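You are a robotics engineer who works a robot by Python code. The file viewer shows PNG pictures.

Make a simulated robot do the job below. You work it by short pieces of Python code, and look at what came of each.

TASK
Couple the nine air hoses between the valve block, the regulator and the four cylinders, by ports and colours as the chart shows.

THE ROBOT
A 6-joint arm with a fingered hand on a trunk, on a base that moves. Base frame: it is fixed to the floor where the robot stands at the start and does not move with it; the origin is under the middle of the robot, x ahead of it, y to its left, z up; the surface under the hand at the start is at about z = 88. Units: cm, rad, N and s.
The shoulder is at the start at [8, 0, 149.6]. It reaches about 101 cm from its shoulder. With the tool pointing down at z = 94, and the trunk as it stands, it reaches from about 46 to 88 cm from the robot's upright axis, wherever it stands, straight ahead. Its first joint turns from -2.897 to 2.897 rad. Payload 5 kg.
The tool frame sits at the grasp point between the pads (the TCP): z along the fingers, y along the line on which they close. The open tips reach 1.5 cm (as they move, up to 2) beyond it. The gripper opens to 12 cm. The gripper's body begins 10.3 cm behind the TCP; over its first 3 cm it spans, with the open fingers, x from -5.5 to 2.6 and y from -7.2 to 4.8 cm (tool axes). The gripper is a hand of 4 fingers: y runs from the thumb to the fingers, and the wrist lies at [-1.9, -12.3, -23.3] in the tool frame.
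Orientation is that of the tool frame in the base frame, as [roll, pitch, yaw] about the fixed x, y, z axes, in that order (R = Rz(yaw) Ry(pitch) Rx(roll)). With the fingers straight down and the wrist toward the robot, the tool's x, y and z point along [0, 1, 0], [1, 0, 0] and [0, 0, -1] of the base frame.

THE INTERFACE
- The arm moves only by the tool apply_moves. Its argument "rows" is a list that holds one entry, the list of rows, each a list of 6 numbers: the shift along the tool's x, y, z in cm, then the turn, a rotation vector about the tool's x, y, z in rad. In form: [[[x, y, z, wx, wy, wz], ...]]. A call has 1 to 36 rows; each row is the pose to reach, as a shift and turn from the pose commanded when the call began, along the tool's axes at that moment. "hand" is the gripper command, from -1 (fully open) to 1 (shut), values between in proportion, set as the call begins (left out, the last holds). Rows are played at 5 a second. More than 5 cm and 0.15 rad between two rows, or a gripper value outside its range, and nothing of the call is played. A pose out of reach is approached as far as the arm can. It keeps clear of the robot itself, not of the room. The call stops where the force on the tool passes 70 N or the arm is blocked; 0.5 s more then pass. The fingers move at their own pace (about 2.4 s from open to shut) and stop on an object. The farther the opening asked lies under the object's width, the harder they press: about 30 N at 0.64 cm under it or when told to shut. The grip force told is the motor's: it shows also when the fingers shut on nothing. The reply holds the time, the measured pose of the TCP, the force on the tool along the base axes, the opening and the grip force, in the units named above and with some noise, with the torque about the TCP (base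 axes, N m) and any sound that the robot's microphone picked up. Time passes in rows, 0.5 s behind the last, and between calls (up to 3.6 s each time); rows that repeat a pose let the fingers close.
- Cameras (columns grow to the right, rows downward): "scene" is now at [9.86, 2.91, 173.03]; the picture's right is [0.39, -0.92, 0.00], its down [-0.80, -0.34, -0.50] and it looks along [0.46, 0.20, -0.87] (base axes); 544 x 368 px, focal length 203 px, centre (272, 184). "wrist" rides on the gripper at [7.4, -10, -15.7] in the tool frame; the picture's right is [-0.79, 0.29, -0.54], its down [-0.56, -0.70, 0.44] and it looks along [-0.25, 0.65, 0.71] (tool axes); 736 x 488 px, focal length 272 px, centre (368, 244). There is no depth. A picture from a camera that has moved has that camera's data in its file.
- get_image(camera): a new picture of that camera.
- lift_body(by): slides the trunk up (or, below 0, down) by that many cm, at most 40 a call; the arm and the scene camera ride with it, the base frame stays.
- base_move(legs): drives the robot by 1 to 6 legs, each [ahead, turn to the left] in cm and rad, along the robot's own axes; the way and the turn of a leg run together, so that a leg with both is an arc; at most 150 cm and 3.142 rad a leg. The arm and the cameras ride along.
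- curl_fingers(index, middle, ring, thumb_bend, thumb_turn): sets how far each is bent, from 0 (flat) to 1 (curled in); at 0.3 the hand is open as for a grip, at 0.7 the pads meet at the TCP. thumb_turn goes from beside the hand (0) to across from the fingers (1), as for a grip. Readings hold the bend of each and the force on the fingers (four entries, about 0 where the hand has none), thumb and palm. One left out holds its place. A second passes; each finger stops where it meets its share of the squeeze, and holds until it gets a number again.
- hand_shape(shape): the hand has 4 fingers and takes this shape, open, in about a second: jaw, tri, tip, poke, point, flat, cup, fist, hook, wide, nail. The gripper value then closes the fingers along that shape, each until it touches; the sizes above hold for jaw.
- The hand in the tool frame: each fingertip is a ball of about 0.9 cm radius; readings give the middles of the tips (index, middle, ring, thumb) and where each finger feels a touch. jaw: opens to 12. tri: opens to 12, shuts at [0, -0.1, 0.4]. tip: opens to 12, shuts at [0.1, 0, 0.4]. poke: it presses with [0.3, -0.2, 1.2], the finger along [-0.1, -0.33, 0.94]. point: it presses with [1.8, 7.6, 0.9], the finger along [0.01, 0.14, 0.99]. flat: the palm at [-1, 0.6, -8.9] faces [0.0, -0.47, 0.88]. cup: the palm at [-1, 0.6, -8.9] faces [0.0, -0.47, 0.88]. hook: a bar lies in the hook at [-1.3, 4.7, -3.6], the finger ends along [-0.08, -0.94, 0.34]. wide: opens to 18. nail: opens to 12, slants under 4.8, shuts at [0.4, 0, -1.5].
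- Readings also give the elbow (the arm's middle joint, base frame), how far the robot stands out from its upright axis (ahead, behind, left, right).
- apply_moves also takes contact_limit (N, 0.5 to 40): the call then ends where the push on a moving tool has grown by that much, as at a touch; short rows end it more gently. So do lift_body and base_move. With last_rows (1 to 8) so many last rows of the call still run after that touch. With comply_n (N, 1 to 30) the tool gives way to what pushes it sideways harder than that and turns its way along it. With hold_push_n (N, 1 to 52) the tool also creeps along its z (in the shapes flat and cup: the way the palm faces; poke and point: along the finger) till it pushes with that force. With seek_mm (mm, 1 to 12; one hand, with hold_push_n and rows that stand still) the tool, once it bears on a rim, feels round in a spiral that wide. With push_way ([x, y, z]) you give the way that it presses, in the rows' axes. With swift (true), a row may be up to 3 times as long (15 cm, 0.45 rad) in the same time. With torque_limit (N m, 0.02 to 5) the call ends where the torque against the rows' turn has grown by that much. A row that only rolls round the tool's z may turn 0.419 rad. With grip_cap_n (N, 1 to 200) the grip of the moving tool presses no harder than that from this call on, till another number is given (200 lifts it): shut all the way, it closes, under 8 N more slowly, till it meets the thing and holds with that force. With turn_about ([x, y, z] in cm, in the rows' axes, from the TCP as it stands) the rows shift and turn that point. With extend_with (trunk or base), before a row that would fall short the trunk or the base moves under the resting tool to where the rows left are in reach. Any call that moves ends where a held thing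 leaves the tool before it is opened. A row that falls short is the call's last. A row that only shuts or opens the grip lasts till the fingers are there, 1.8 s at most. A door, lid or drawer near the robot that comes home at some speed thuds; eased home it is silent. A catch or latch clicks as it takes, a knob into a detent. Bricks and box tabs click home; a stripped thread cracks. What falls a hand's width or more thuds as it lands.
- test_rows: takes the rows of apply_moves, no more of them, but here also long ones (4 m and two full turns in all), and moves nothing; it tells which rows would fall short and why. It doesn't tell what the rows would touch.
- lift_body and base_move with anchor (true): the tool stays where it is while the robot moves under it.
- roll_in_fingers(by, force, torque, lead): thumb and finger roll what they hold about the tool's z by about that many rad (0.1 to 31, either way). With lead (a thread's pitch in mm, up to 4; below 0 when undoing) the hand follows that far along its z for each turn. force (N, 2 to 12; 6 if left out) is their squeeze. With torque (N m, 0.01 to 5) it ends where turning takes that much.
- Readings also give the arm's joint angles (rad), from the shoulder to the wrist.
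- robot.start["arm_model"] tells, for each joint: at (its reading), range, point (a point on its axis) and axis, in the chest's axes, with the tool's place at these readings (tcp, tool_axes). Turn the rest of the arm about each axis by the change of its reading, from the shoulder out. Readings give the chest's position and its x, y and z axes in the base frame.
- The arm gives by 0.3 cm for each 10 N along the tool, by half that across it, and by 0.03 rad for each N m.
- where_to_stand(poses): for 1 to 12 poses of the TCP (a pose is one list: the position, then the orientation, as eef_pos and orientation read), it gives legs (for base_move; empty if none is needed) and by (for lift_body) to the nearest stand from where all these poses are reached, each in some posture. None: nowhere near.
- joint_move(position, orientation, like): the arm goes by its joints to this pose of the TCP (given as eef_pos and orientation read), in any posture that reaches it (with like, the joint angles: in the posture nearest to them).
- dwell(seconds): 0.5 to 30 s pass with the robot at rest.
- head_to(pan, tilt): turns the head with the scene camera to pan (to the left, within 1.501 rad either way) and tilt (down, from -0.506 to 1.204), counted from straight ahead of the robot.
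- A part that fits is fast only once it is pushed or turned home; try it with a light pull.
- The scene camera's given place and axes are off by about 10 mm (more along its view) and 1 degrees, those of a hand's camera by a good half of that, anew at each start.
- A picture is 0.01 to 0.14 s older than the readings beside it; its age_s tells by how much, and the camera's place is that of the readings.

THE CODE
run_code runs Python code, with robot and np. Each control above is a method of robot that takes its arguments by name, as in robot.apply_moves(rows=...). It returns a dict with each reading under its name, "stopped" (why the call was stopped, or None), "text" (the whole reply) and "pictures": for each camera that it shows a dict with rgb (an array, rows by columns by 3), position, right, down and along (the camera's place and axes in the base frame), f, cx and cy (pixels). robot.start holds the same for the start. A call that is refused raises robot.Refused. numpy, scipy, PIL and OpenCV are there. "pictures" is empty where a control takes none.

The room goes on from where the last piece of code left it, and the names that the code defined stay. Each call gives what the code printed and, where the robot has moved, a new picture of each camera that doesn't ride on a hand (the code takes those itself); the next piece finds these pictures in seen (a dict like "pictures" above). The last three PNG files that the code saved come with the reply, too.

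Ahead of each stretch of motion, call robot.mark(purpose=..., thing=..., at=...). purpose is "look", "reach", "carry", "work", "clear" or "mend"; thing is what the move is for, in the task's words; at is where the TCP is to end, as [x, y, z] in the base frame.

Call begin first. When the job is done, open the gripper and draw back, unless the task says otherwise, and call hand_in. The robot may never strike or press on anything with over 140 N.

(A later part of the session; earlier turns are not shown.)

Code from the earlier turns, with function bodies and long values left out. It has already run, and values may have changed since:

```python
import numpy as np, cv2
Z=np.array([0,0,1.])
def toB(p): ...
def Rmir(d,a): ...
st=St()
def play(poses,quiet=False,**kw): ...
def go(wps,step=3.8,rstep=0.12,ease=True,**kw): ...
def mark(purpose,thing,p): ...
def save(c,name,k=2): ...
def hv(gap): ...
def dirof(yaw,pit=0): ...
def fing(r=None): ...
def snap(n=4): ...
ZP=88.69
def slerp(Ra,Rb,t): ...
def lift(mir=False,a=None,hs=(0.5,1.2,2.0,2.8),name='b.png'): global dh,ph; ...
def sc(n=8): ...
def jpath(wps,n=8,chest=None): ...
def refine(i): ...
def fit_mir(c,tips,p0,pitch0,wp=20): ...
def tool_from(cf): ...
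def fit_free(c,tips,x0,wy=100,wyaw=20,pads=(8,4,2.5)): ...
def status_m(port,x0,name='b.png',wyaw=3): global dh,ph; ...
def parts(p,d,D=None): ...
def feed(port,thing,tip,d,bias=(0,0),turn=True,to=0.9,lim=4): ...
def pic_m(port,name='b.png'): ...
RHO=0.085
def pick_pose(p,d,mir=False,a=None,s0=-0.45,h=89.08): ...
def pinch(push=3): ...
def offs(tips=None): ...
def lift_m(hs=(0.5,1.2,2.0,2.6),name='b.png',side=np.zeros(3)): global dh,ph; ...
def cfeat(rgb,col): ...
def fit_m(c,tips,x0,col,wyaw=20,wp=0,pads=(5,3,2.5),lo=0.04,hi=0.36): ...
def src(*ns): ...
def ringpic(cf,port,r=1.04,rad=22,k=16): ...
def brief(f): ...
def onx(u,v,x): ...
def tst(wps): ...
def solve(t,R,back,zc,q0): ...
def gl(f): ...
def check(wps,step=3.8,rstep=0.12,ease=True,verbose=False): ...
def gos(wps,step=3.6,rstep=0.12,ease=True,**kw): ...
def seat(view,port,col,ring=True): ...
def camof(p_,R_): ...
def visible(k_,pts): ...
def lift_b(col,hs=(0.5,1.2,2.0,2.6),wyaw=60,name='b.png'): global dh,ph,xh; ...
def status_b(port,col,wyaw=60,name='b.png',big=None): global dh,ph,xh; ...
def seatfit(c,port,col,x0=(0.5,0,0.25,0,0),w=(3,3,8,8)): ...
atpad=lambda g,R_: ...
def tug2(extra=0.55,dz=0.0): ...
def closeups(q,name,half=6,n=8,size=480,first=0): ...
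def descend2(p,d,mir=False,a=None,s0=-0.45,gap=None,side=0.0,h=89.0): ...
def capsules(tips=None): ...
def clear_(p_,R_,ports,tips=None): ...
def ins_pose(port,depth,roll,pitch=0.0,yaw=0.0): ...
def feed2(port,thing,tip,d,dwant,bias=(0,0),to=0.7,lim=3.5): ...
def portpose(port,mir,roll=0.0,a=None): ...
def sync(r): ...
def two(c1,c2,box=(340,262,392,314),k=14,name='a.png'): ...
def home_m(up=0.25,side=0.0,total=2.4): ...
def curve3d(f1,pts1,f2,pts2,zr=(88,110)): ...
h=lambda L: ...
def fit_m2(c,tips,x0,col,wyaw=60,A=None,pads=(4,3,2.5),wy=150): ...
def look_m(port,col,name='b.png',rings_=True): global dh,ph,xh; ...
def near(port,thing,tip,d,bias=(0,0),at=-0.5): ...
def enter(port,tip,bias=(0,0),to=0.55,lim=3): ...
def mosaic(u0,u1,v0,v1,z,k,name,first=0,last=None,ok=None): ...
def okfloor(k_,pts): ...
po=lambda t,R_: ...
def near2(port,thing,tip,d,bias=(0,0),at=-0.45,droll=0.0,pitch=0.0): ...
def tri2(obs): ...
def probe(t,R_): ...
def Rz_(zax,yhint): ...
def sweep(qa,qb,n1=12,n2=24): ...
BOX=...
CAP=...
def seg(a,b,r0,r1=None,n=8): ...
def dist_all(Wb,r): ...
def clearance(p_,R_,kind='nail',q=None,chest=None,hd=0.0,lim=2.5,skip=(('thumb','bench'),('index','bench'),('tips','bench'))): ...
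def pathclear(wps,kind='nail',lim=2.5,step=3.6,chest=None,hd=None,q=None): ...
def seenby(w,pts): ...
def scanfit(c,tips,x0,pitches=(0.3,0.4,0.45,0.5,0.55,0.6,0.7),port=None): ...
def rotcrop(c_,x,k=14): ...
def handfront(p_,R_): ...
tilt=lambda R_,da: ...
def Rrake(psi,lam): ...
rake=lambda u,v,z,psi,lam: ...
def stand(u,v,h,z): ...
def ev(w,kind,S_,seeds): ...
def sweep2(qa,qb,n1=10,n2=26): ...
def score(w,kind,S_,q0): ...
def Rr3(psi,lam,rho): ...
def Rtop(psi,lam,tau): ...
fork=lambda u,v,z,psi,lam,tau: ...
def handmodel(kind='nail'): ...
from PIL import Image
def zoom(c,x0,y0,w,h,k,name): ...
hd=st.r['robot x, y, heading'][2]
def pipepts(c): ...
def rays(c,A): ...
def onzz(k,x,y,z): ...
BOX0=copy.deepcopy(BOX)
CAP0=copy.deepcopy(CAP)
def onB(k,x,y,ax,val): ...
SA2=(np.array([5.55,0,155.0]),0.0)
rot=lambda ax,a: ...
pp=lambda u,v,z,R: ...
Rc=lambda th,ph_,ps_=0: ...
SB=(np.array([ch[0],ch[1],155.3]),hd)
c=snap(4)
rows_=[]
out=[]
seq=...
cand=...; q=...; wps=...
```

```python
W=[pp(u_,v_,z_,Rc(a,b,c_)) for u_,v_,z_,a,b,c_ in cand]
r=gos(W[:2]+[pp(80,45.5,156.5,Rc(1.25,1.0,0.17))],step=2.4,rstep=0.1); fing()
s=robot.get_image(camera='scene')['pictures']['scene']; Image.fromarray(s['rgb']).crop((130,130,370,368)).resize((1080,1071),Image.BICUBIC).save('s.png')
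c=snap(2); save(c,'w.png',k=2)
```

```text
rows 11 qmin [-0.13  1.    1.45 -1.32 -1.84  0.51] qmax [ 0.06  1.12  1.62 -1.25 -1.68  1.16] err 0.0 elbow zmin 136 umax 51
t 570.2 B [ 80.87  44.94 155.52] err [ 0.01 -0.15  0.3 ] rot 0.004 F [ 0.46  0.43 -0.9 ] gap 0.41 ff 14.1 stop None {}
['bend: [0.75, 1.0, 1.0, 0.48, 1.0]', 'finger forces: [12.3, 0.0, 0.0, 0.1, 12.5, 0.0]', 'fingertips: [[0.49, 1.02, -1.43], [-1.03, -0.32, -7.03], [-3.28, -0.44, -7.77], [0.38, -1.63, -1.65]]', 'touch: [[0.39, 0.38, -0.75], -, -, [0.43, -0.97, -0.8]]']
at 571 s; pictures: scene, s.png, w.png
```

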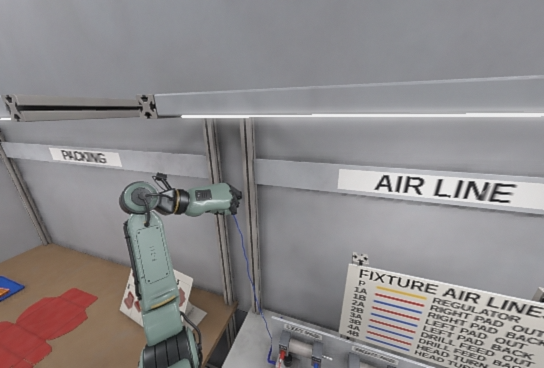

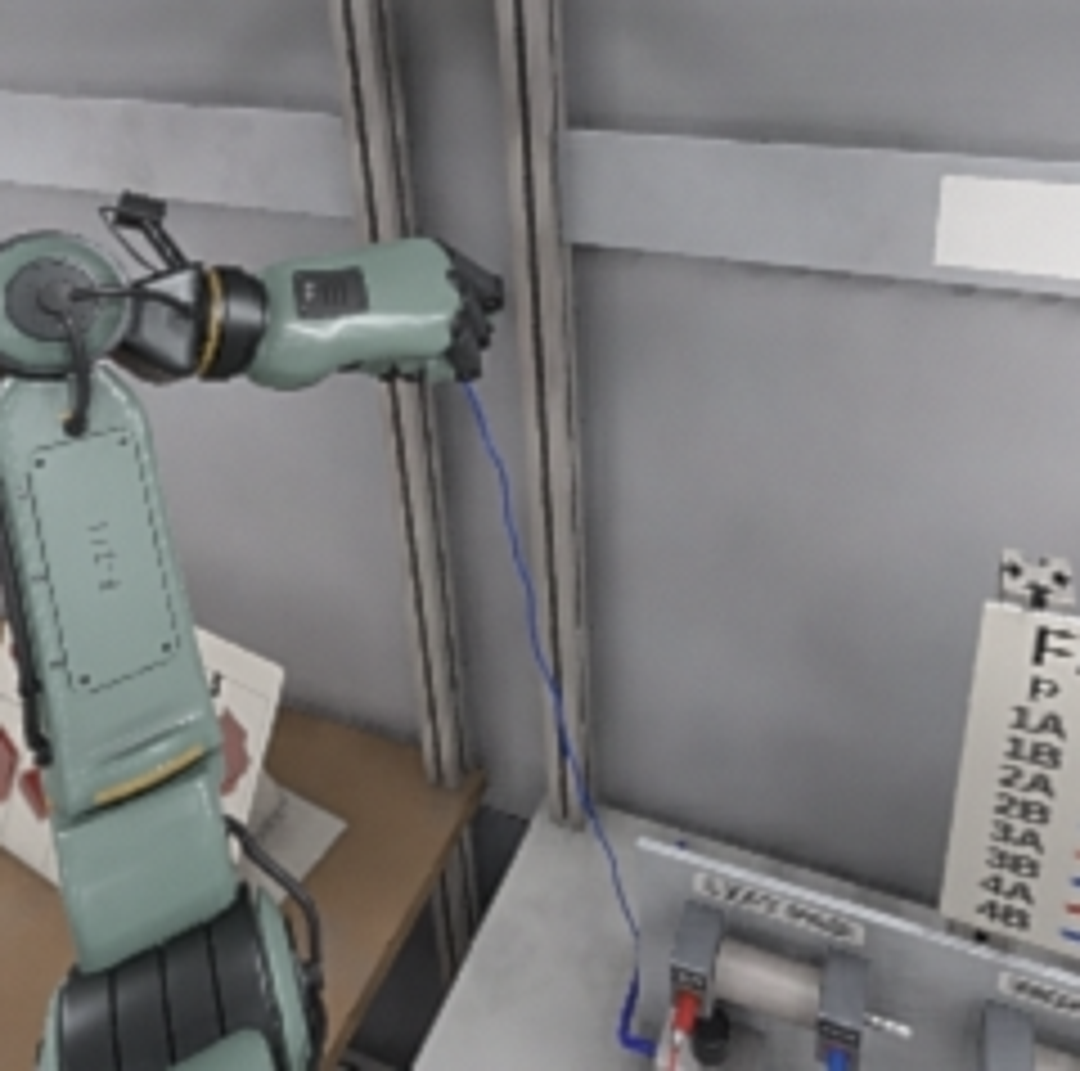

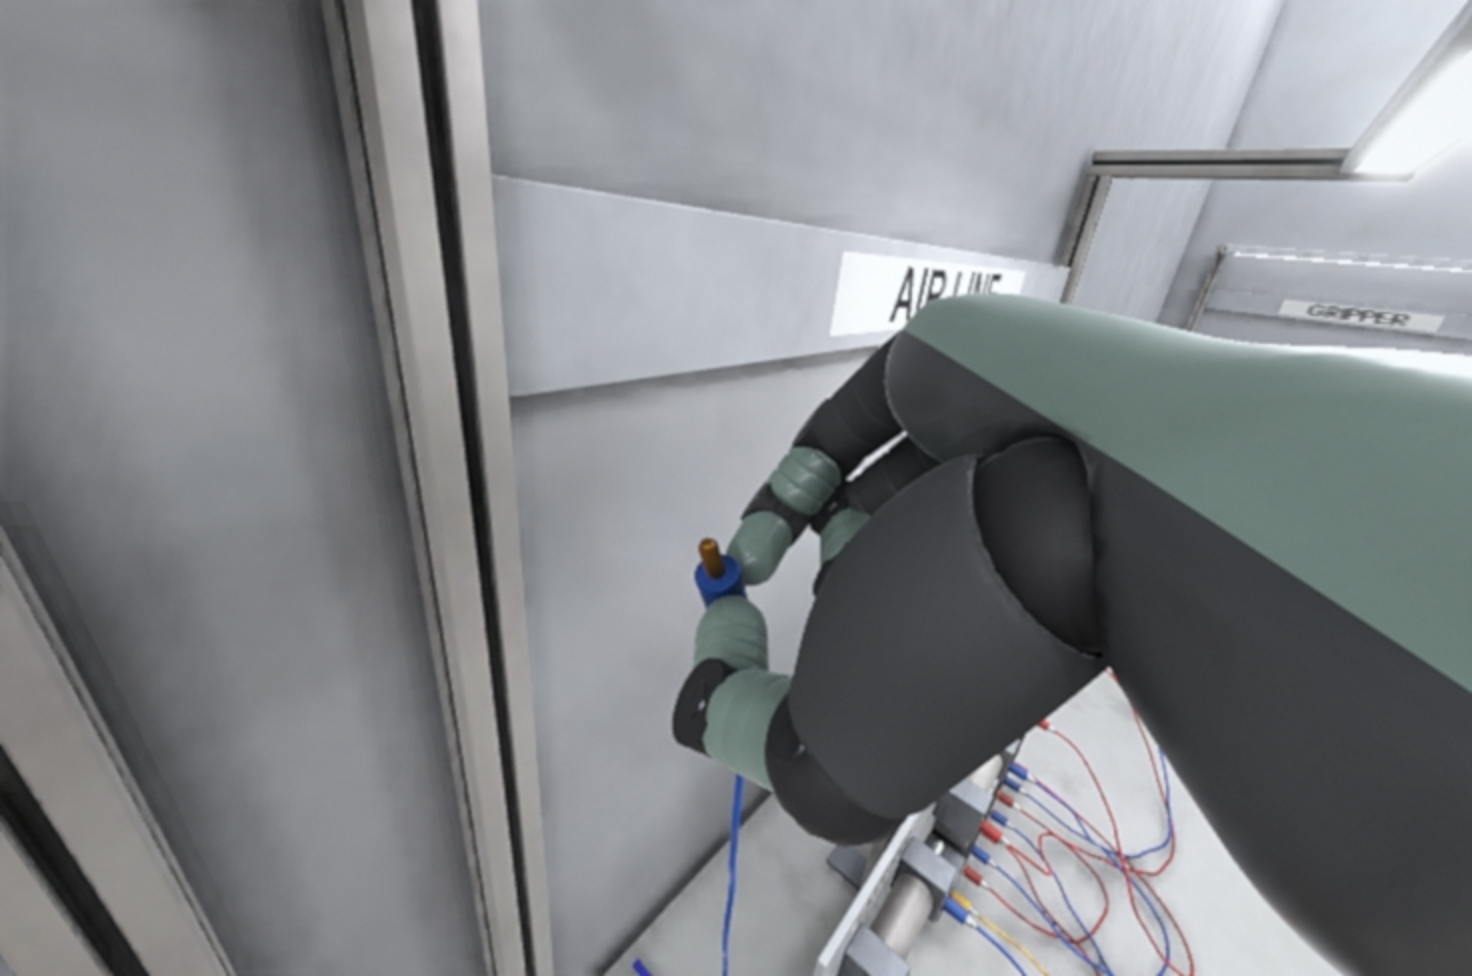

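```python
S=[robot.get_image(camera='scene')['pictures']['scene'] for _ in range(6)]; s=dict(S[-1]); s['rgb']=np.mean([x['rgb'] for x in S],0)
zoom(s,235,290,70,78,13,'s.png')
for y_,x_ in ((600,533),(750,567),(850,608),(950,637)):
    X_,Y_=130+x_/4.5,130+y_/4.5
    print([tuple(onB(s,X_,Y_,0,u_)) for u_ in (80,84,88)])
q=np.array(st.r['joint angles'])
for (u_,v_,z_,a,b,c_) in ((80,45.5,162,1.25,1.0,0.17),(80,45.5,163,1.4,0.9,0.25),(80,46,164,1.5,0.85,0.3),(78,46,165,1.55,0.8,0.35),(68,45,163,1.55,0.8,0.45)):
    w=pp(u_,v_,z_,Rc(a,b,c_)); q,s_,cl=ev(w,'nail',SB,[q]); print(s_,clearance(*w,'nail',q,*SB,lim=9)[:4],toB(w[1]@np.array([0.71,0,-0.7])),'cam',toB(w[0]+w[1]@np.array([8.3,-12.3,-18.2])))
```

```text
[(np.float64(80.0), np.float64(38.9), np.float64(134.8)), (np.float64(84.0), np.float64(40.9), np.float64(130.9)), (np.float64(88.0), np.float64(42.9), np.float64(126.9))]
[(np.float64(80.0), np.float64(36.5), np.float64(120.2)), (np.float64(84.0), np.float64(38.3), np.float64(115.1)), (np.float64(88.0), np.float64(40.2), np.float64(110.0))]
[(np.float64(80.0), np.float64(33.0), np.float64(110.1)), (np.float64(84.0), np.float64(34.6), np.float64(104.3)), (np.float64(88.0), np.float64(36.2), np.float64(98.4))]
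[(np.float64(80.0), np.float64(30.5), np.float64(98.8)), (np.float64(84.0), np.float64(31.8), np.float64(92.1)), (np.float64(88.0), np.float64(33.2), np.float64(85.3))]
q [-0.13  1.15  1.57 -1.33 -1.86  1.05] e 0.00 elbow [ 48.  42. 142.] wrist [ 59.3  55.4 171.9] [(3.9, 'wrist', 'canti2'), (4.7, 'cam', 'canti2'), (4.9, 'fore', 'canti2'), (5.5, 'neck', 'canti2')] [-0.02  0.42  0.9 ] cam [ 69.21  60.76 173.78]
q [-0.16  1.12  1.56 -1.44 -1.76  1.09] e 0.00 elbow [ 47.  43. 141.] wrist [ 58.8  56.9 169.9] [(5.9, 'wrist', 'canti2'), (6.4, 'cam', 'canti2'), (6.9, 'fore', 'canti2'), (7.6, 'neck', 'canti2')] [-0.1   0.49  0.86] cam [ 68.76  62.06 172.34]
q [-0.17  1.11  1.53 -1.51 -1.7   1.14] e 0.00 elbow [ 47.  43. 141.] wrist [ 58.7  58.2 168.9] [(6.9, 'wrist', 'canti2'), (7.0, 'cam', 'canti2'), (7.9, 'fore', 'canti2'), (8.6, 'neck', 'canti2')] [-0.15  0.52  0.84] cam [ 68.56  63.13 171.97]
q [-0.2   1.08  1.6  -1.55 -1.66  1.1 ] e 0.00 elbow [ 45.  43. 140.] wrist [ 56.3  58.1 168.4] [(7.3, 'cam', 'canti2'), (7.4, 'wrist', 'canti2'), (8.4, 'fore', 'canti2')] [-0.19  0.55  0.81] cam [ 65.98  63.24 171.78]
q [-0.35  0.94  1.94 -1.62 -1.67  0.9 ] e 0.00 elbow [ 39.  44. 135.] wrist [ 45.2  54.8 166.4] [] [-0.25  0.53  0.81] cam [ 54.32  60.96 169.78]
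at 571 s; pictures: s.png
```

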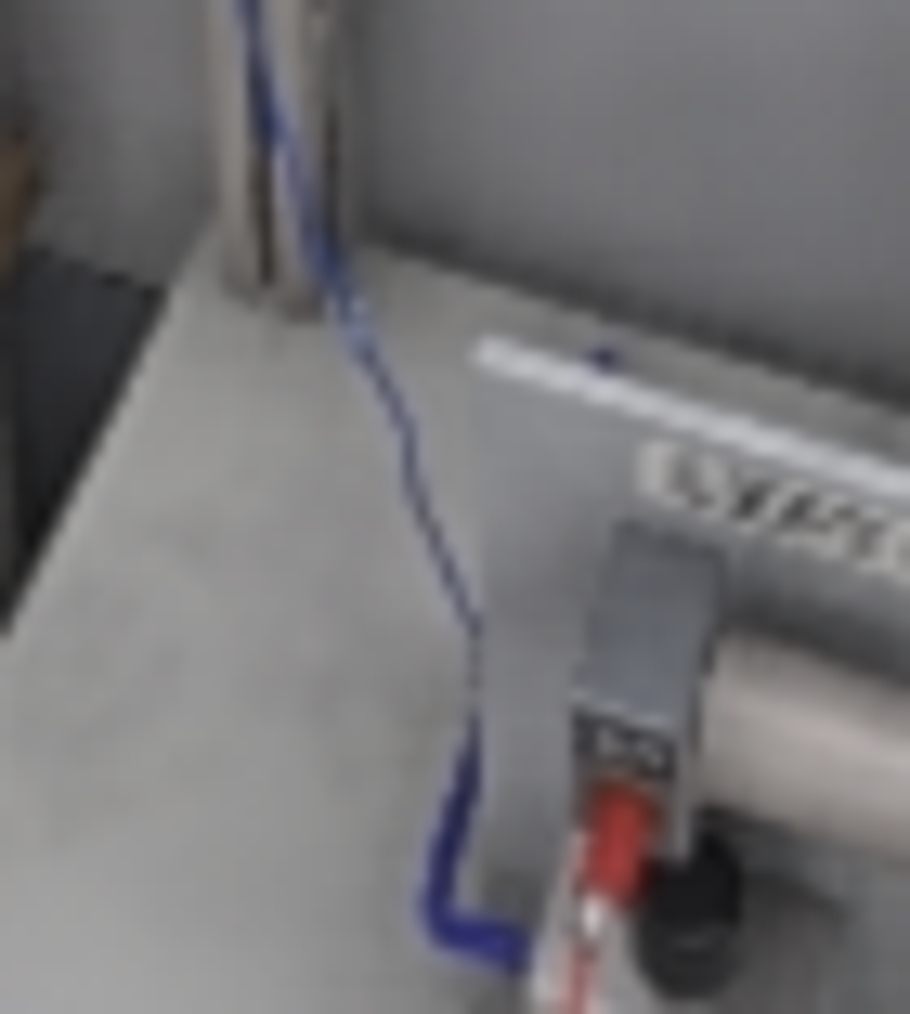

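```python
r=gos([pp(80,45.8,160.5,Rc(1.38,0.93,0.24)),pp(79.5,46,164,Rc(1.5,0.87,0.3))],step=1.2,rstep=0.06); fing()
s=robot.get_image(camera='scene')['pictures']['scene']; Image.fromarray(s['rgb']).crop((130,130,370,368)).resize((1080,1071),Image.BICUBIC).save('s.png')
```

```text
rows 9 qmin [-0.18  1.05  1.54 -1.5  -1.84  1.11] qmax [-0.13  1.12  1.62 -1.32 -1.72  1.14] err 0.0 elbow zmin 138 umax 47
t 572.7 B [ 80.41  45.3  162.98] err [-0.11 -0.12  0.05] rot 0.003 F [-0.37 -0.26 -1.  ] gap 0.41 ff 14.2 stop None {}
['bend: [0.75, 1.0, 1.0, 0.48, 1.0]', 'finger forces: [12.3, 0.0, 0.0, 0.1, 12.4, 0.1]', 'fingertips: [[0.49, 1.02, -1.43], [-1.03, -0.32, -7.03], [-3.28, -0.44, -7.77], [0.38, -1.63, -1.65]]', 'touch: [[0.44, 0.36, -0.66], -, -, [0.4, -0.99, -0.78]]']
at 573 s; pictures: scene, s.png
```

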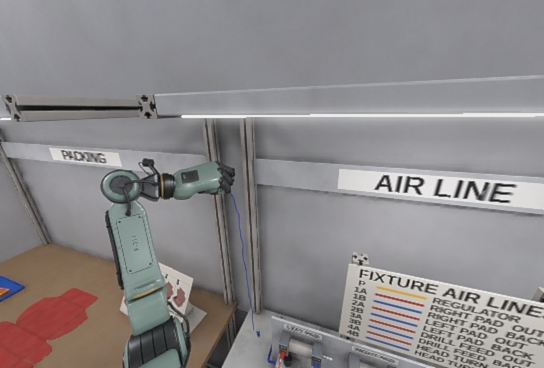

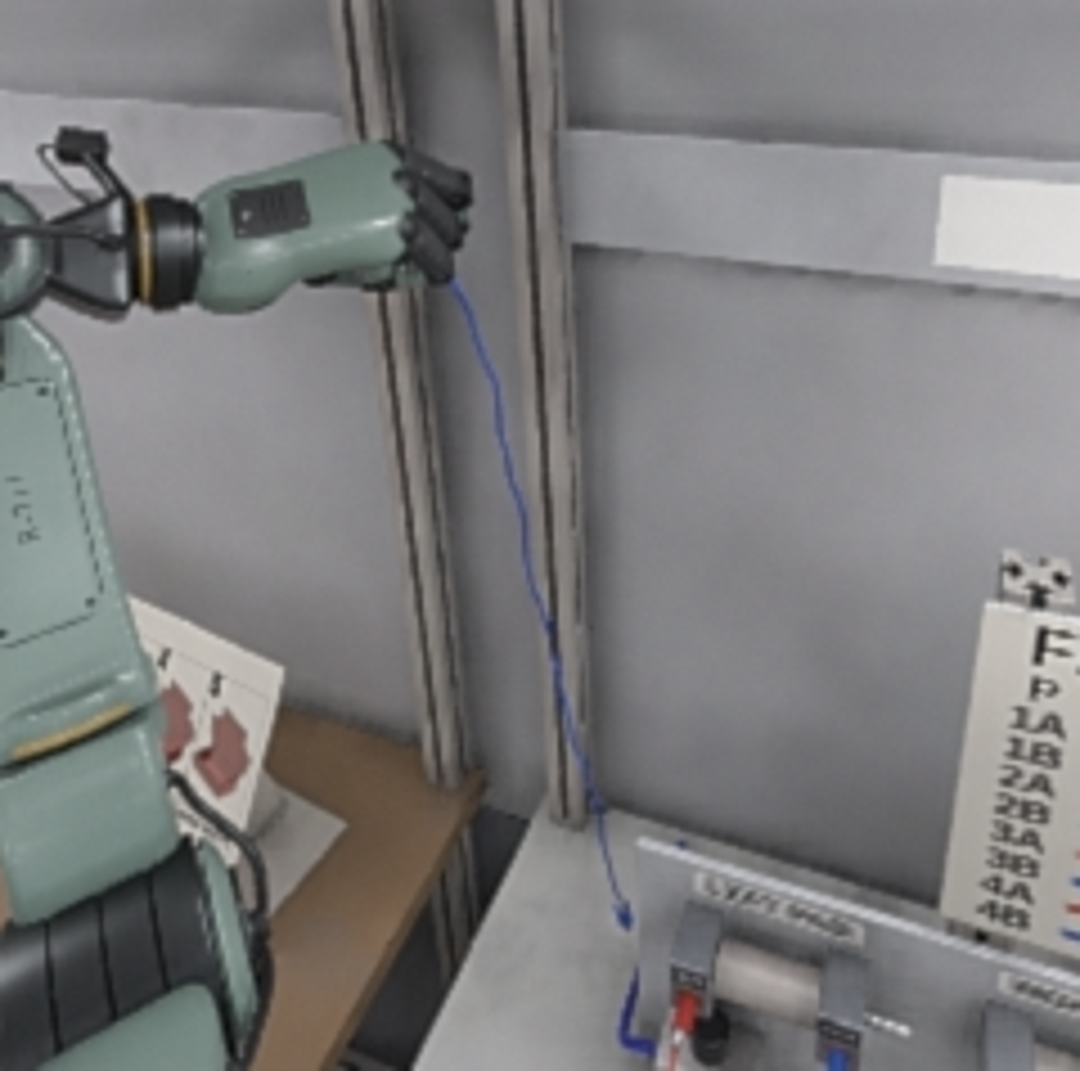

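```python
S=[robot.get_image(camera='scene') for _ in range(4)]; print([x.get('t') for x in S])
ims=[Image.fromarray(x['pictures']['scene']['rgb']).crop((225,280,295,368)).resize((350,440),Image.BICUBIC) for x in S]
M=Image.new('RGB',(1400,440)); [M.paste(im,(350*i,0)) for i,im in enumerate(ims)]; M.save('s.png')
s=S[-1]['pictures']['scene']
print([onB(s,130+625/4.5,130+912/4.5,0,u_) for u_ in (78,81,84,87)])
```

```text
[None, None, None, None]
[array([ 78. ,  30.8, 106.4]), array([ 81. ,  31.9, 101.6]), array([84. , 33. , 96.8]), array([87. , 34.1, 91.9])]
at 577 s; pictures: s.png
```

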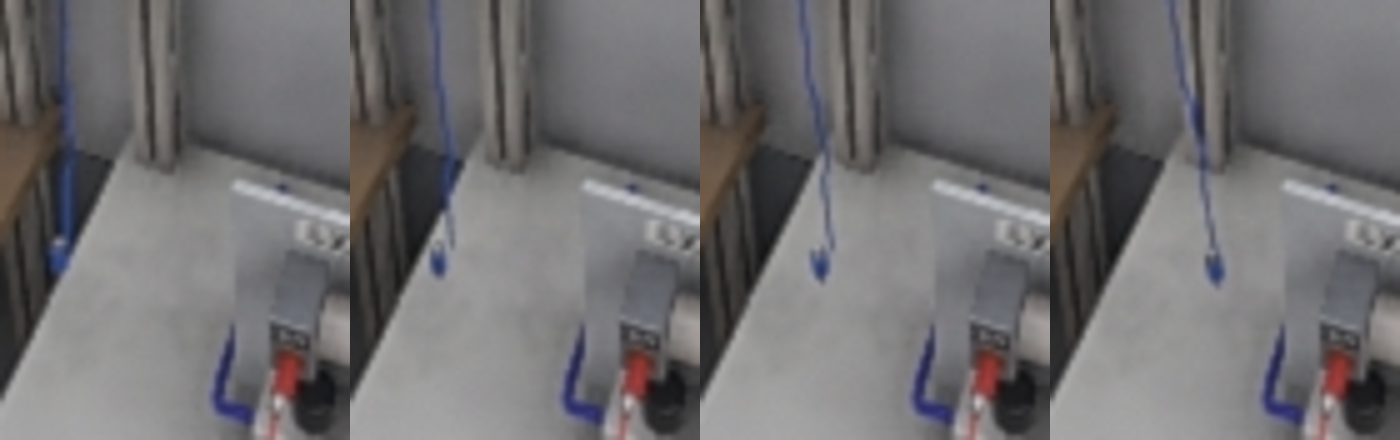

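```python
wps=[pp(72,45,163.5,Rc(1.5,0.87,0.36)),pp(66,43.5,159,Rc(1.47,0.88,0.42)),pp(63.5,43,152,Rc(1.4,0.9,0.45))]
pathclear(wps,'nail',lim=8)
w=wps[-1]; w=(w[0]-15.8*np.array([np.cos(hd),np.sin(hd),0]),w[1]); print('A',toB(w[0]),ev(w,'nail',SA2,[[-1.6,0.9,0,1.8,-1.5,-1.8,1.0]])[1])
r=gos(wps,step=2.2,rstep=0.08); fing()
s=robot.get_image(camera='scene')['pictures']['scene']; Image.fromarray(s['rgb']).crop((100,130,340,368)).resize((1080,1071),Image.BICUBIC).save('s.png')
```

```text
[(6.6, ('cam', 'canti2'), 0), (6.6, ('wrist', 'canti2'), 0), (7.6, ('fore', 'canti2'), 0)] 9
A [ 52.7   32.21 150.85] q [-1.72  0.8   1.93 -1.58 -1.82  1.05] e 0.00 elbow [ 23.  23. 129.] wrist [ 28.6  39.6 158.9]
rows 13 qmin [-0.39  0.71  1.56 -1.58 -1.79  0.84] qmax [-0.19  1.12  2.2  -1.51 -1.72  1.13] err 0.0 elbow zmin 127 umax 46
t 584.2 B [ 64.33  42.62 151.06] err [-0.22 -0.05  0.21] rot 0.008 F [-0.63 -0.11 -0.3 ] gap 0.38 ff 13.6 stop None {}
['bend: [0.75, 1.0, 1.0, 0.48, 1.0]', 'finger forces: [11.5, 0.1, 0.0, 0.0, 11.6, 0.1]', 'fingertips: [[0.62, 0.98, -1.44], [-1.03, -0.32, -7.03], [-3.28, -0.44, -7.77], [0.36, -1.53, -1.53]]', 'touch: [[0.49, 0.38, -0.73], -, -, [0.5, -0.93, -0.65]]']
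at 584 s; pictures: scene, s.png
```

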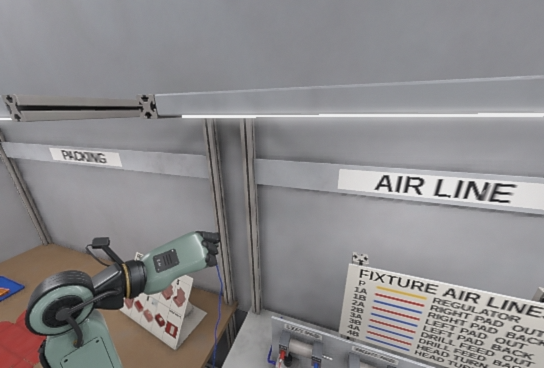

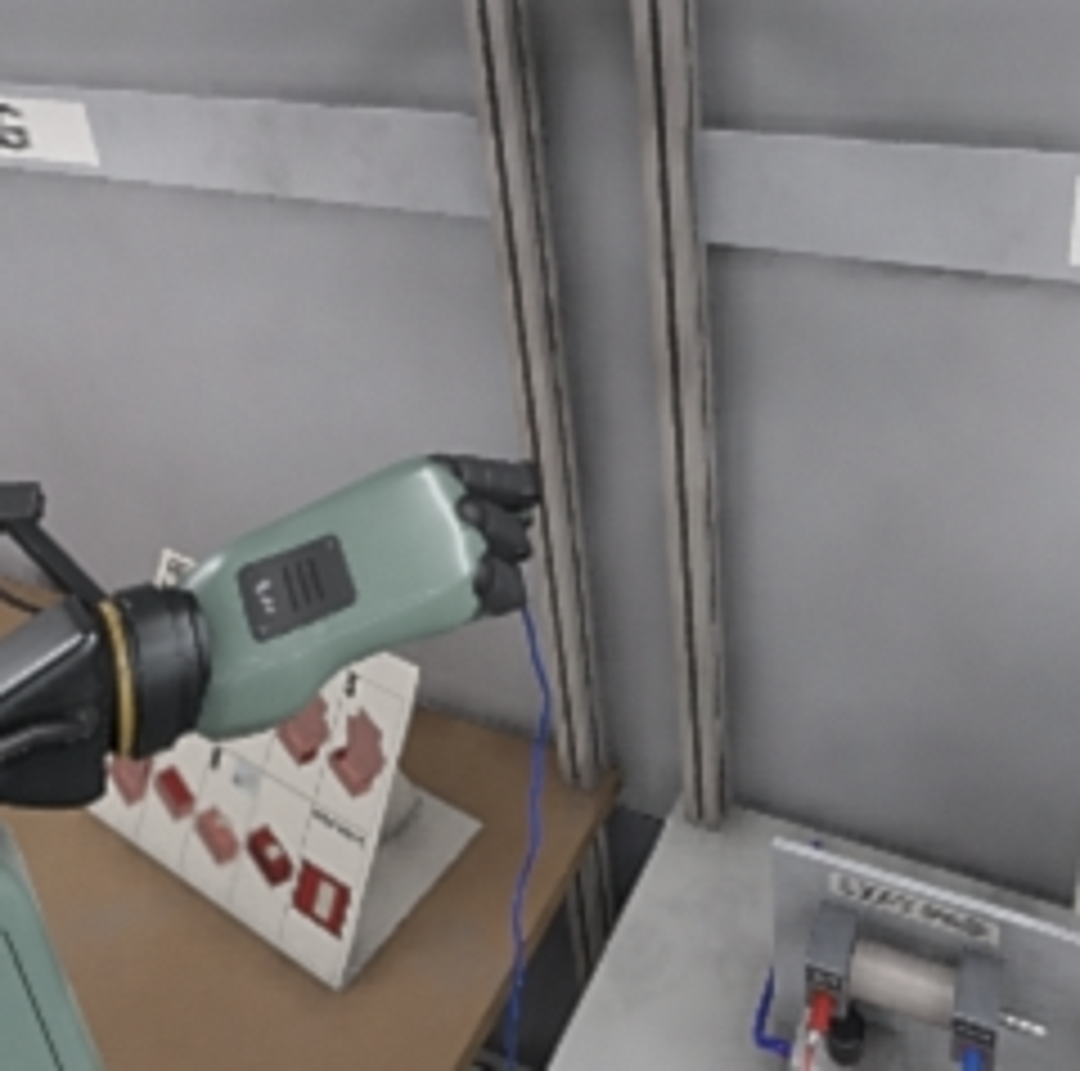

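```python
r=robot.head_to(pan=0.403,tilt=1.047); st.r=r; st.log.append(r['text']); print(r['finger_gap'])
s=robot.get_image(camera='scene')['pictures']['scene']; Image.fromarray(s['rgb']).resize((1360,920),Image.LANCZOS).save('s.png')
```

```text
0.43
at 587 s; pictures: scene, s.png
```

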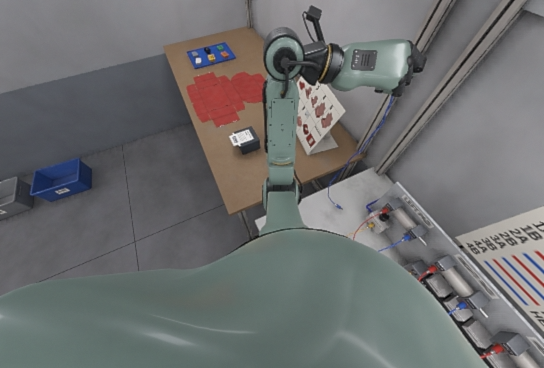

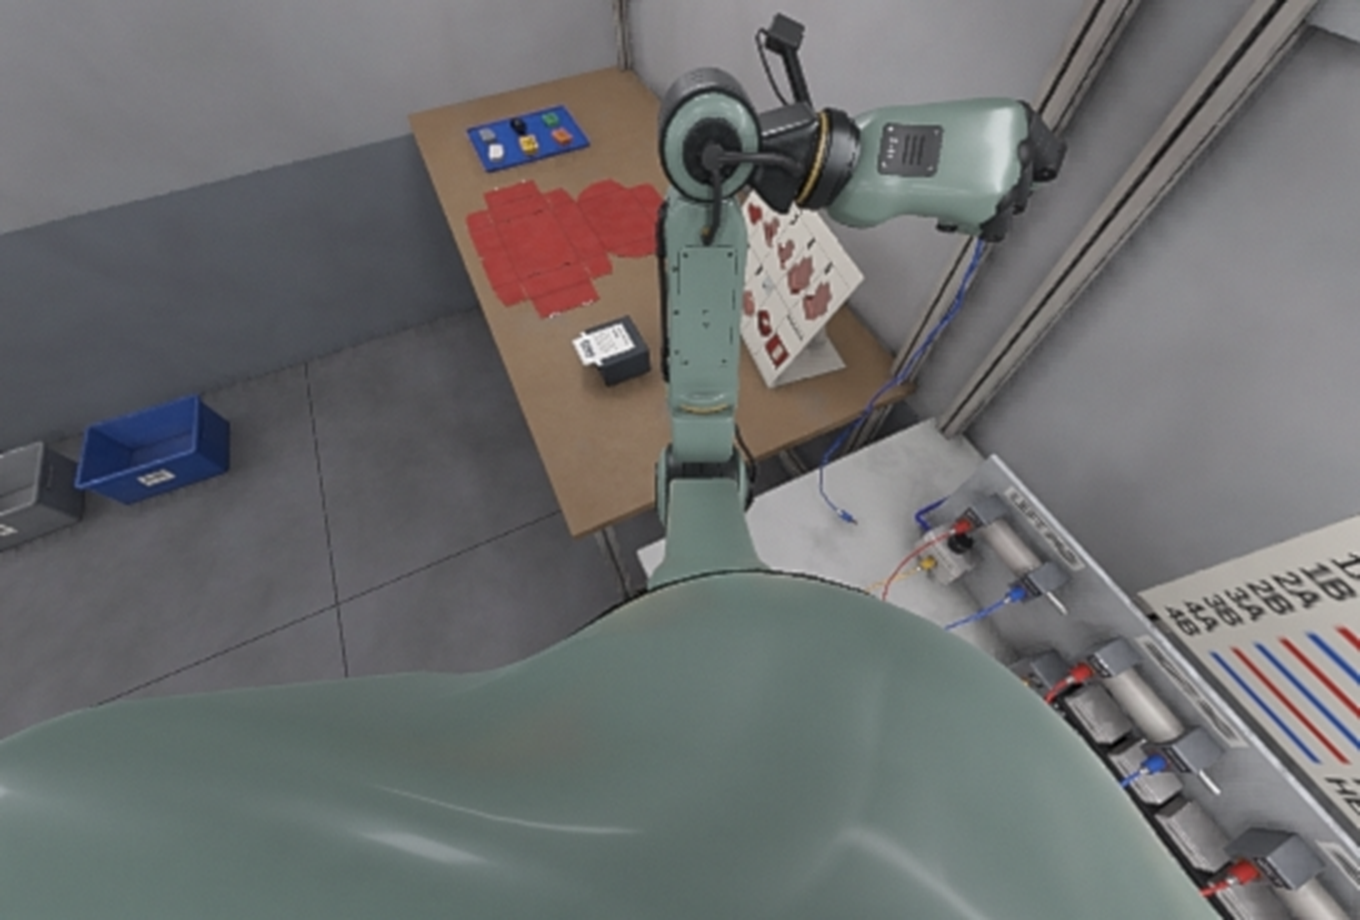

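```python
print(onB(s,848/2.5,517/2.5,2,ZP))
r=robot.base_move(legs=[[-15.8,0]]); sync(r); print(r['finger_gap'])
x_,y_,h_=r['robot x, y, heading']
r=robot.base_move(legs=[[0,-h_]],anchor=True); sync(r); print(r['finger_gap'],r['joint angles'])
for k_ in BOX0: BOX[k_]=BOX0[k_]
for k_ in CAP0: CAP[k_]=CAP0[k_]
s=robot.get_image(camera='scene')['pictures']['scene']; Image.fromarray(s['rgb']).resize((1360,920),Image.LANCZOS).save('s.png')
```

```text
[67.9 38.1 88.7]
None [5.56, 0.27, 1.228] chest z 155.09 [ 52.49  31.94 151.12]
0.41
None [5.4, -0.37, 0.026] chest z 155.03 [ 51.49  33.7  151.06]
0.35 [-1.724, 0.799, 0.0, 1.936, -1.574, -1.817, 1.045]
at 600 s; pictures: scene, s.png
```

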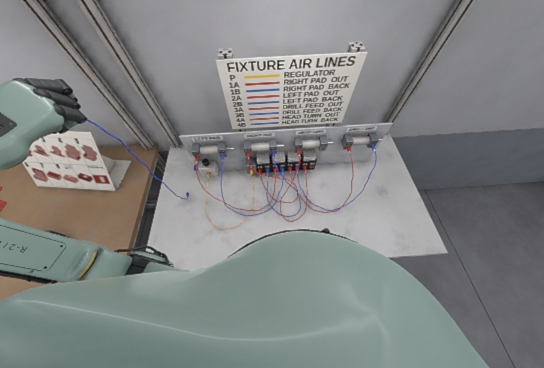

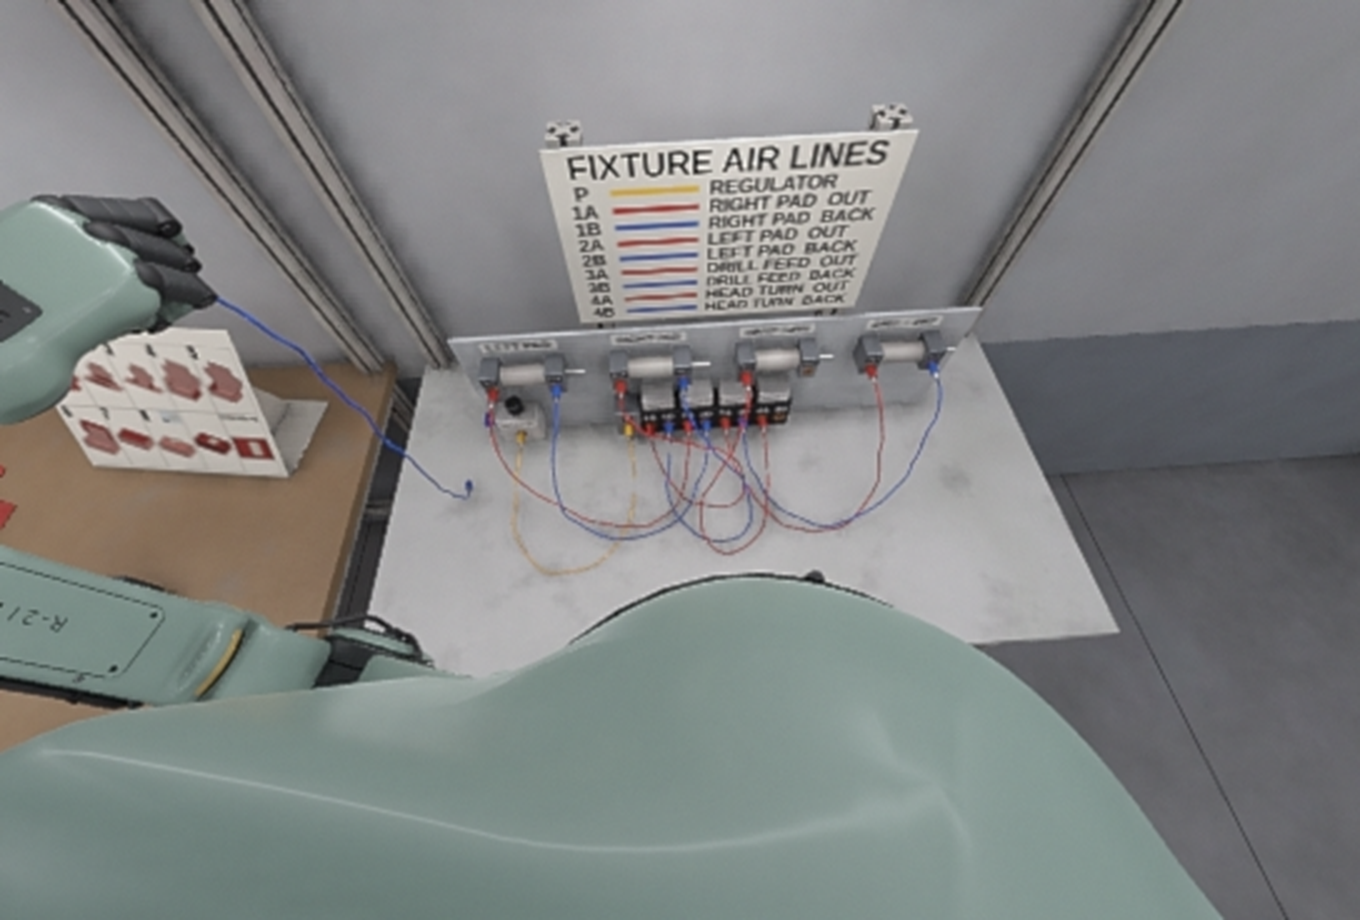

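```python
c=snap(3); zoom(c,320,230,120,110,6,'a.png')
S=[robot.get_image(camera='scene')['pictures']['scene'] for _ in range(6)]; s=dict(S[-1]); s['rgb']=np.mean([x['rgb'] for x in S],0)
print('tail',onB(s,469/2.5,487/2.5,2,ZP),'yellow',[onB(s,x/2.5,y/2.5,2,88.3) for x,y in ((517,530),(530,562),(560,573),(600,562))],'edge',onB(s,372/2.5,610/2.5,2,88.03),'brown',onB(s,330/2.5,610/2.5,2,90),onB(s,392/2.5,367/2.5,0,98))
SAc=(np.array(st.r['chest position']),st.r['robot x, y, heading'][2]); q=np.array(st.r['joint angles'])
Rn=st.R.copy()
for (u_,v_,yaw,a) in ((38,36,1.75,0.7),(38,34,1.9,0.7),(37,33,2.1,0.7),(39,33,1.8,0.6)):
    w=pp(u_,v_,89.4,rot(dirof(yaw+np.pi),RHO)@Rmir(dirof(yaw+np.pi),a)); print(u_,v_,yaw,ev(w,'nail',SAc,[[-1.8,0.3,0,1.3,-1,-1.8,0.7]])[1:])
```

```text
tail [63.1 34.1 88.7] yellow [array([53.5, 23.9, 88.3]), array([47. , 21. , 88.3]), array([44.5, 15.4, 88.3]), array([46.1,  8.1, 88.3])] edge [40.1 48.  88. ] brown [40.1 54.1 90. ] [98.  58.  85.7]
38 36 1.75 ('q [-1.85  0.47  0.79 -0.92 -1.63  1.1 ] e 0.00 elbow [ 16.  15. 120.] wrist [ 22.4  45.6 106.4]', [(3.0, 'others', 'bench')])
38 34 1.9 ('q [-1.85  0.31  1.05 -0.96 -1.57  0.95] e 0.00 elbow [ 15.   9. 117.] wrist [ 21.1  41.2 106.4]', [(3.0, 'others', 'bench')])
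37 33 2.1 ('q [-1.88  0.17  1.25 -0.99 -1.46  0.8 ] e 0.00 elbow [ 14.   4. 116.] wrist [ 19.   36.7 106.4]', [(3.0, 'others', 'bench')])
39 33 1.8 ('q [-1.8   0.28  1.13 -0.91 -1.58  1.  ] e 0.00 elbow [ 15.   8. 117.] wrist [ 23.3  40.  107.6]', [(2.9, 'others', 'bench')])
at 600 s; pictures: a.png
```

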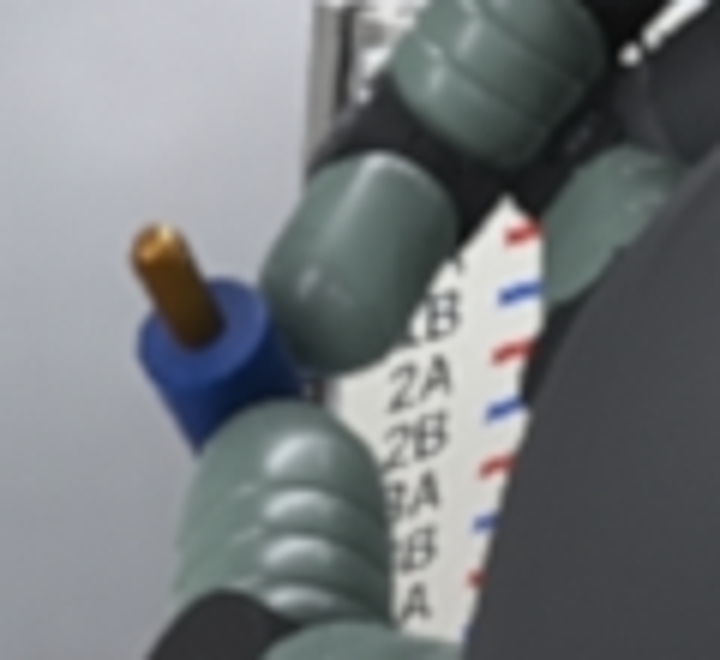

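```python
dE=dirof(1.85); RE=rot(-dE,RHO)@Rmir(-dE,0.72)
wps=[pp(48.5,30,137,slerp(Rn,RE,0.2)),pp(44,26.5,120,slerp(Rn,RE,0.5)),pp(40,28.5,103,slerp(Rn,RE,0.82)),pp(38.2,33.5,93.5,RE),pp(38,35,90.6,RE)]
pathclear(wps,'nail',lim=5); ok=check(wps,3.2,0.1)
if ok:
    mark('carry','blue hose for 4B and HEAD TURN BACK',wps[-1][0])
    r=go(wps,step=3.2,rstep=0.1); fing()
    c=snap(3); save(c,'w.png',k=2)
    s=robot.get_image(camera='scene')['pictures']['scene']; Image.fromarray(s['rgb']).crop((120,120,340,290)).resize((1100,850),Image.BICUBIC).save('s.png')
```

```text
[(4.2, ('others', 'bench'), 20), (4.6, ('body', 'bench'), 20)] 21
rows 23 qmin [-1.86  0.11  0.99 -1.57 -1.84  0.83] qmax [-1.72  0.78  2.11 -0.96 -1.63  1.04] err 0.0 elbow zmin 115 umax 22
t 604.8 B [38.35 33.8  89.67] err [-0.23 -0.01 -0.04] rot 0.004 F [-0.26  0.14  0.5 ] gap 0.35 ff 13.9 stop None {}
['bend: [0.75, 1.0, 1.0, 0.48, 1.0]', 'finger forces: [12.0, 0.0, 0.0, 0.0, 11.9, 0.0]', 'fingertips: [[0.44, 1.0, -1.4], [-1.03, -0.32, -7.03], [-3.28, -0.44, -7.77], [0.32, -1.53, -1.67]]', 'touch: [[0.38, 0.47, -0.63], -, -, [0.51, -0.92, -0.57]]']
at 605 s; pictures: scene, w.png, s.png
```

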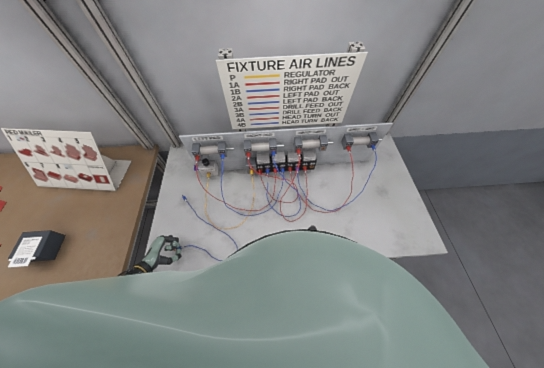

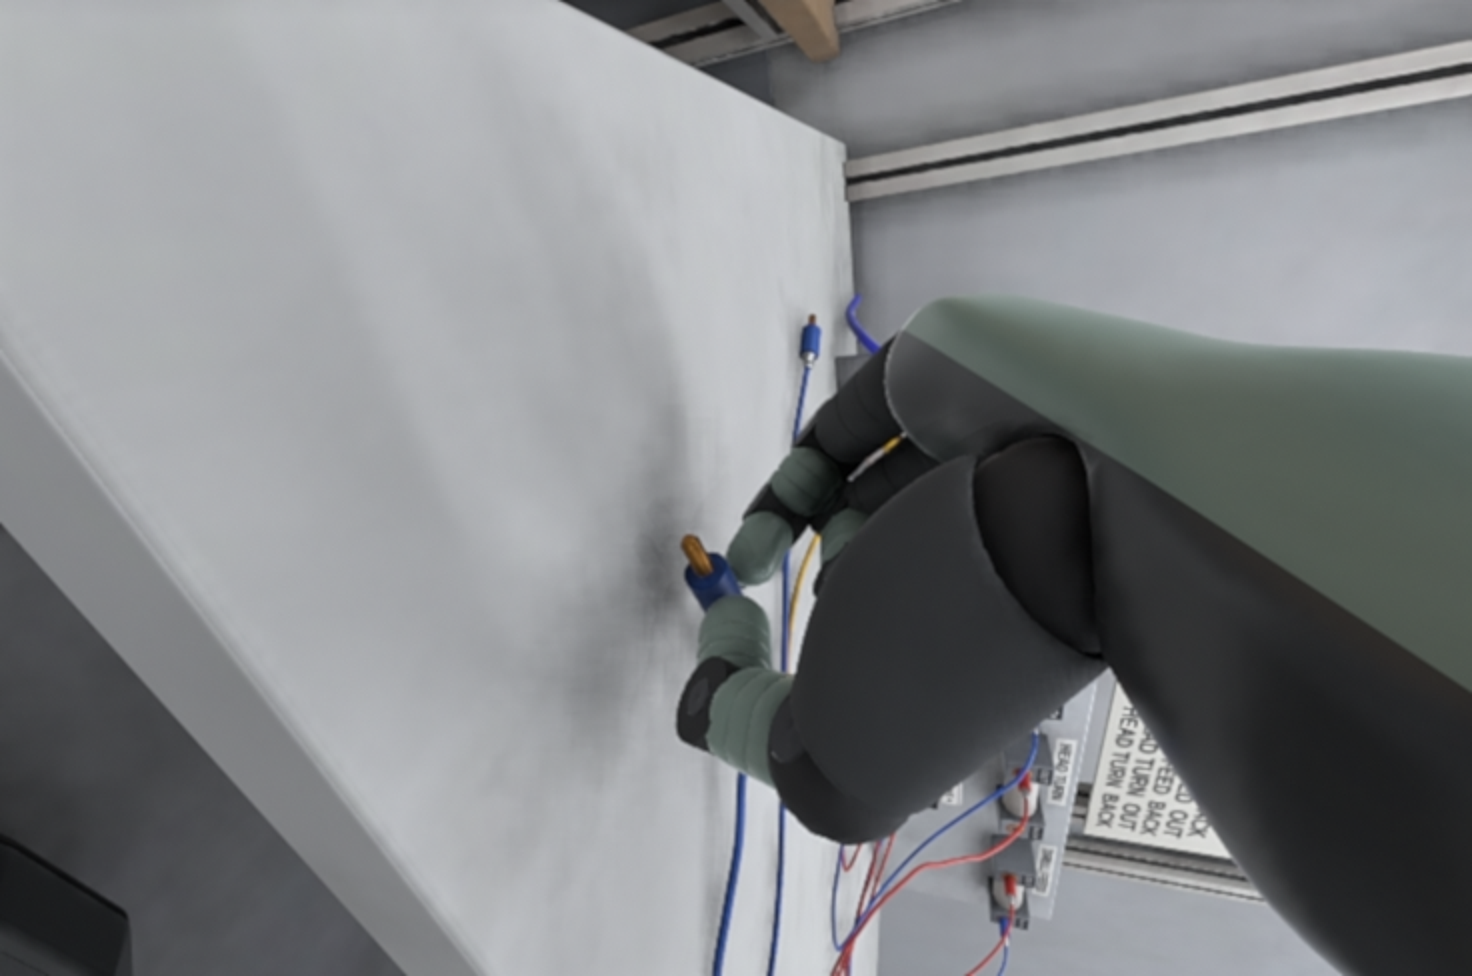

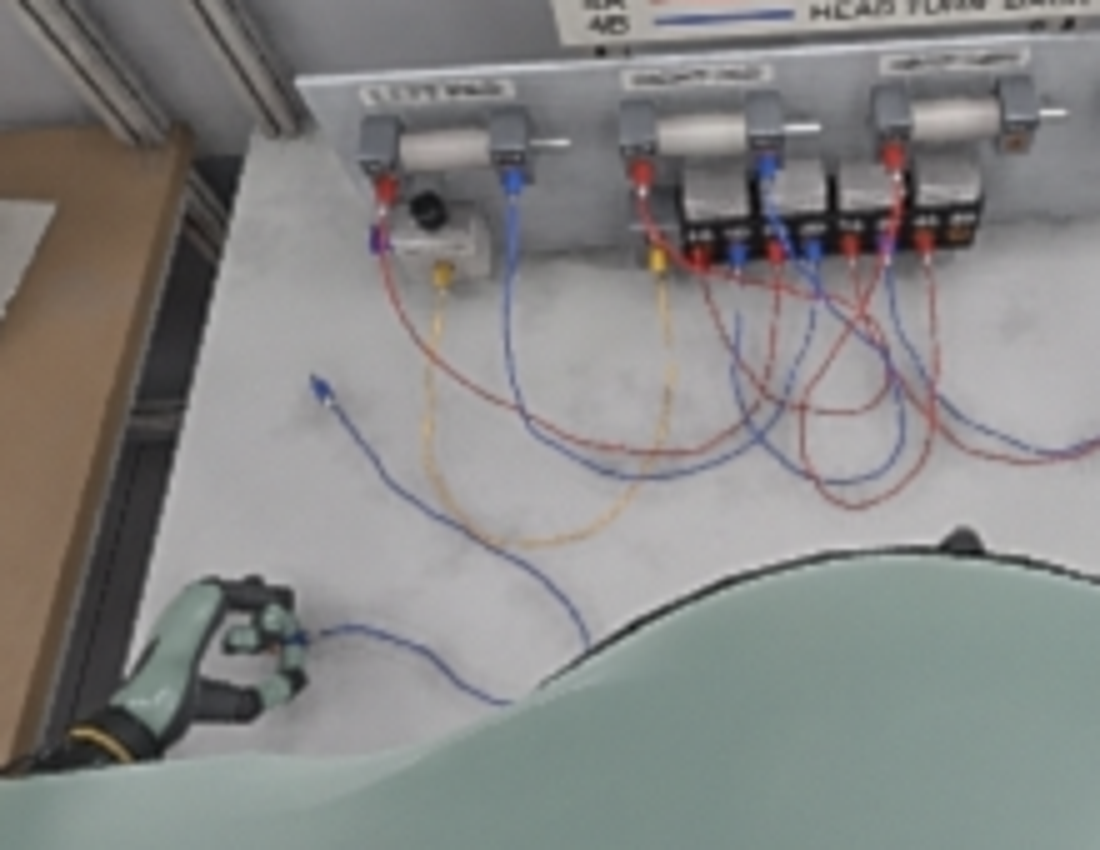

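```python
p_,R_=st.p,st.R
r=play([(p_-h*Z,R_) for h in (0.4,0.7,0.95,1.15,1.35)],contact_limit=1.5); fing()
mark('clear','blue hose for 4B and HEAD TURN BACK',st.p+4*Z)
p_,R_=st.p,st.R
r=play([(p_+0.1*Z,R_)]*3+[(p_+h*Z,R_) for h in (0.4,1.4,3.0)],hand=hv(2.5)); fing()
c=snap(4); save(c,'w.png',k=2)
S=[robot.get_image(camera='scene')['pictures']['scene'] for _ in range(6)]; s=dict(S[-1]); s['rgb']=np.mean([x['rgb'] for x in S],0); zoom(s,140,160,130,120,8,'s.png')
```

```text
t 606.7 B [38.49 33.9  88.74] err [0. 0. 0.] rot 0.000 F [ 1.1  -0.49  0.4 ] gap 0.36 ff 13.3 stop stopped in row 5: the force on the tool changed by as much as was asked; the commanded pose now lies on the row's line, as far along as the tool got {}
['bend: [0.75, 1.0, 1.0, 0.48, 1.0]', 'finger forces: [12.5, 0.0, 0.0, 0.0, 12.2, 0.0]', 'fingertips: [[0.44, 1.0, -1.4], [-1.03, -0.32, -7.03], [-3.28, -0.44, -7.77], [0.32, -1.53, -1.67]]', 'touch: [[0.44, 0.49, -0.57], -, -, [0.65, -0.95, -0.6]]']
t 608.4 B [38.55 33.76 91.81] err [ 0.05 -0.13  0.07] rot 0.002 F [ 0.26 -0.14 -0.6 ] gap 2.64 ff 0.1 stop None {}
['bend: [0.71, 0.93, 0.95, 0.48, 1.0]', 'finger forces: [0.0, 0.0, 0.1, 0.0, 0.0, 0.0]', 'fingertips: [[0.32, 2.2, -1.44], [-1.33, -0.53, -5.6], [-3.29, -0.87, -6.64], [0.33, -2.31, -1.58]]']
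at 608 s; pictures: scene, w.png, s.png
```

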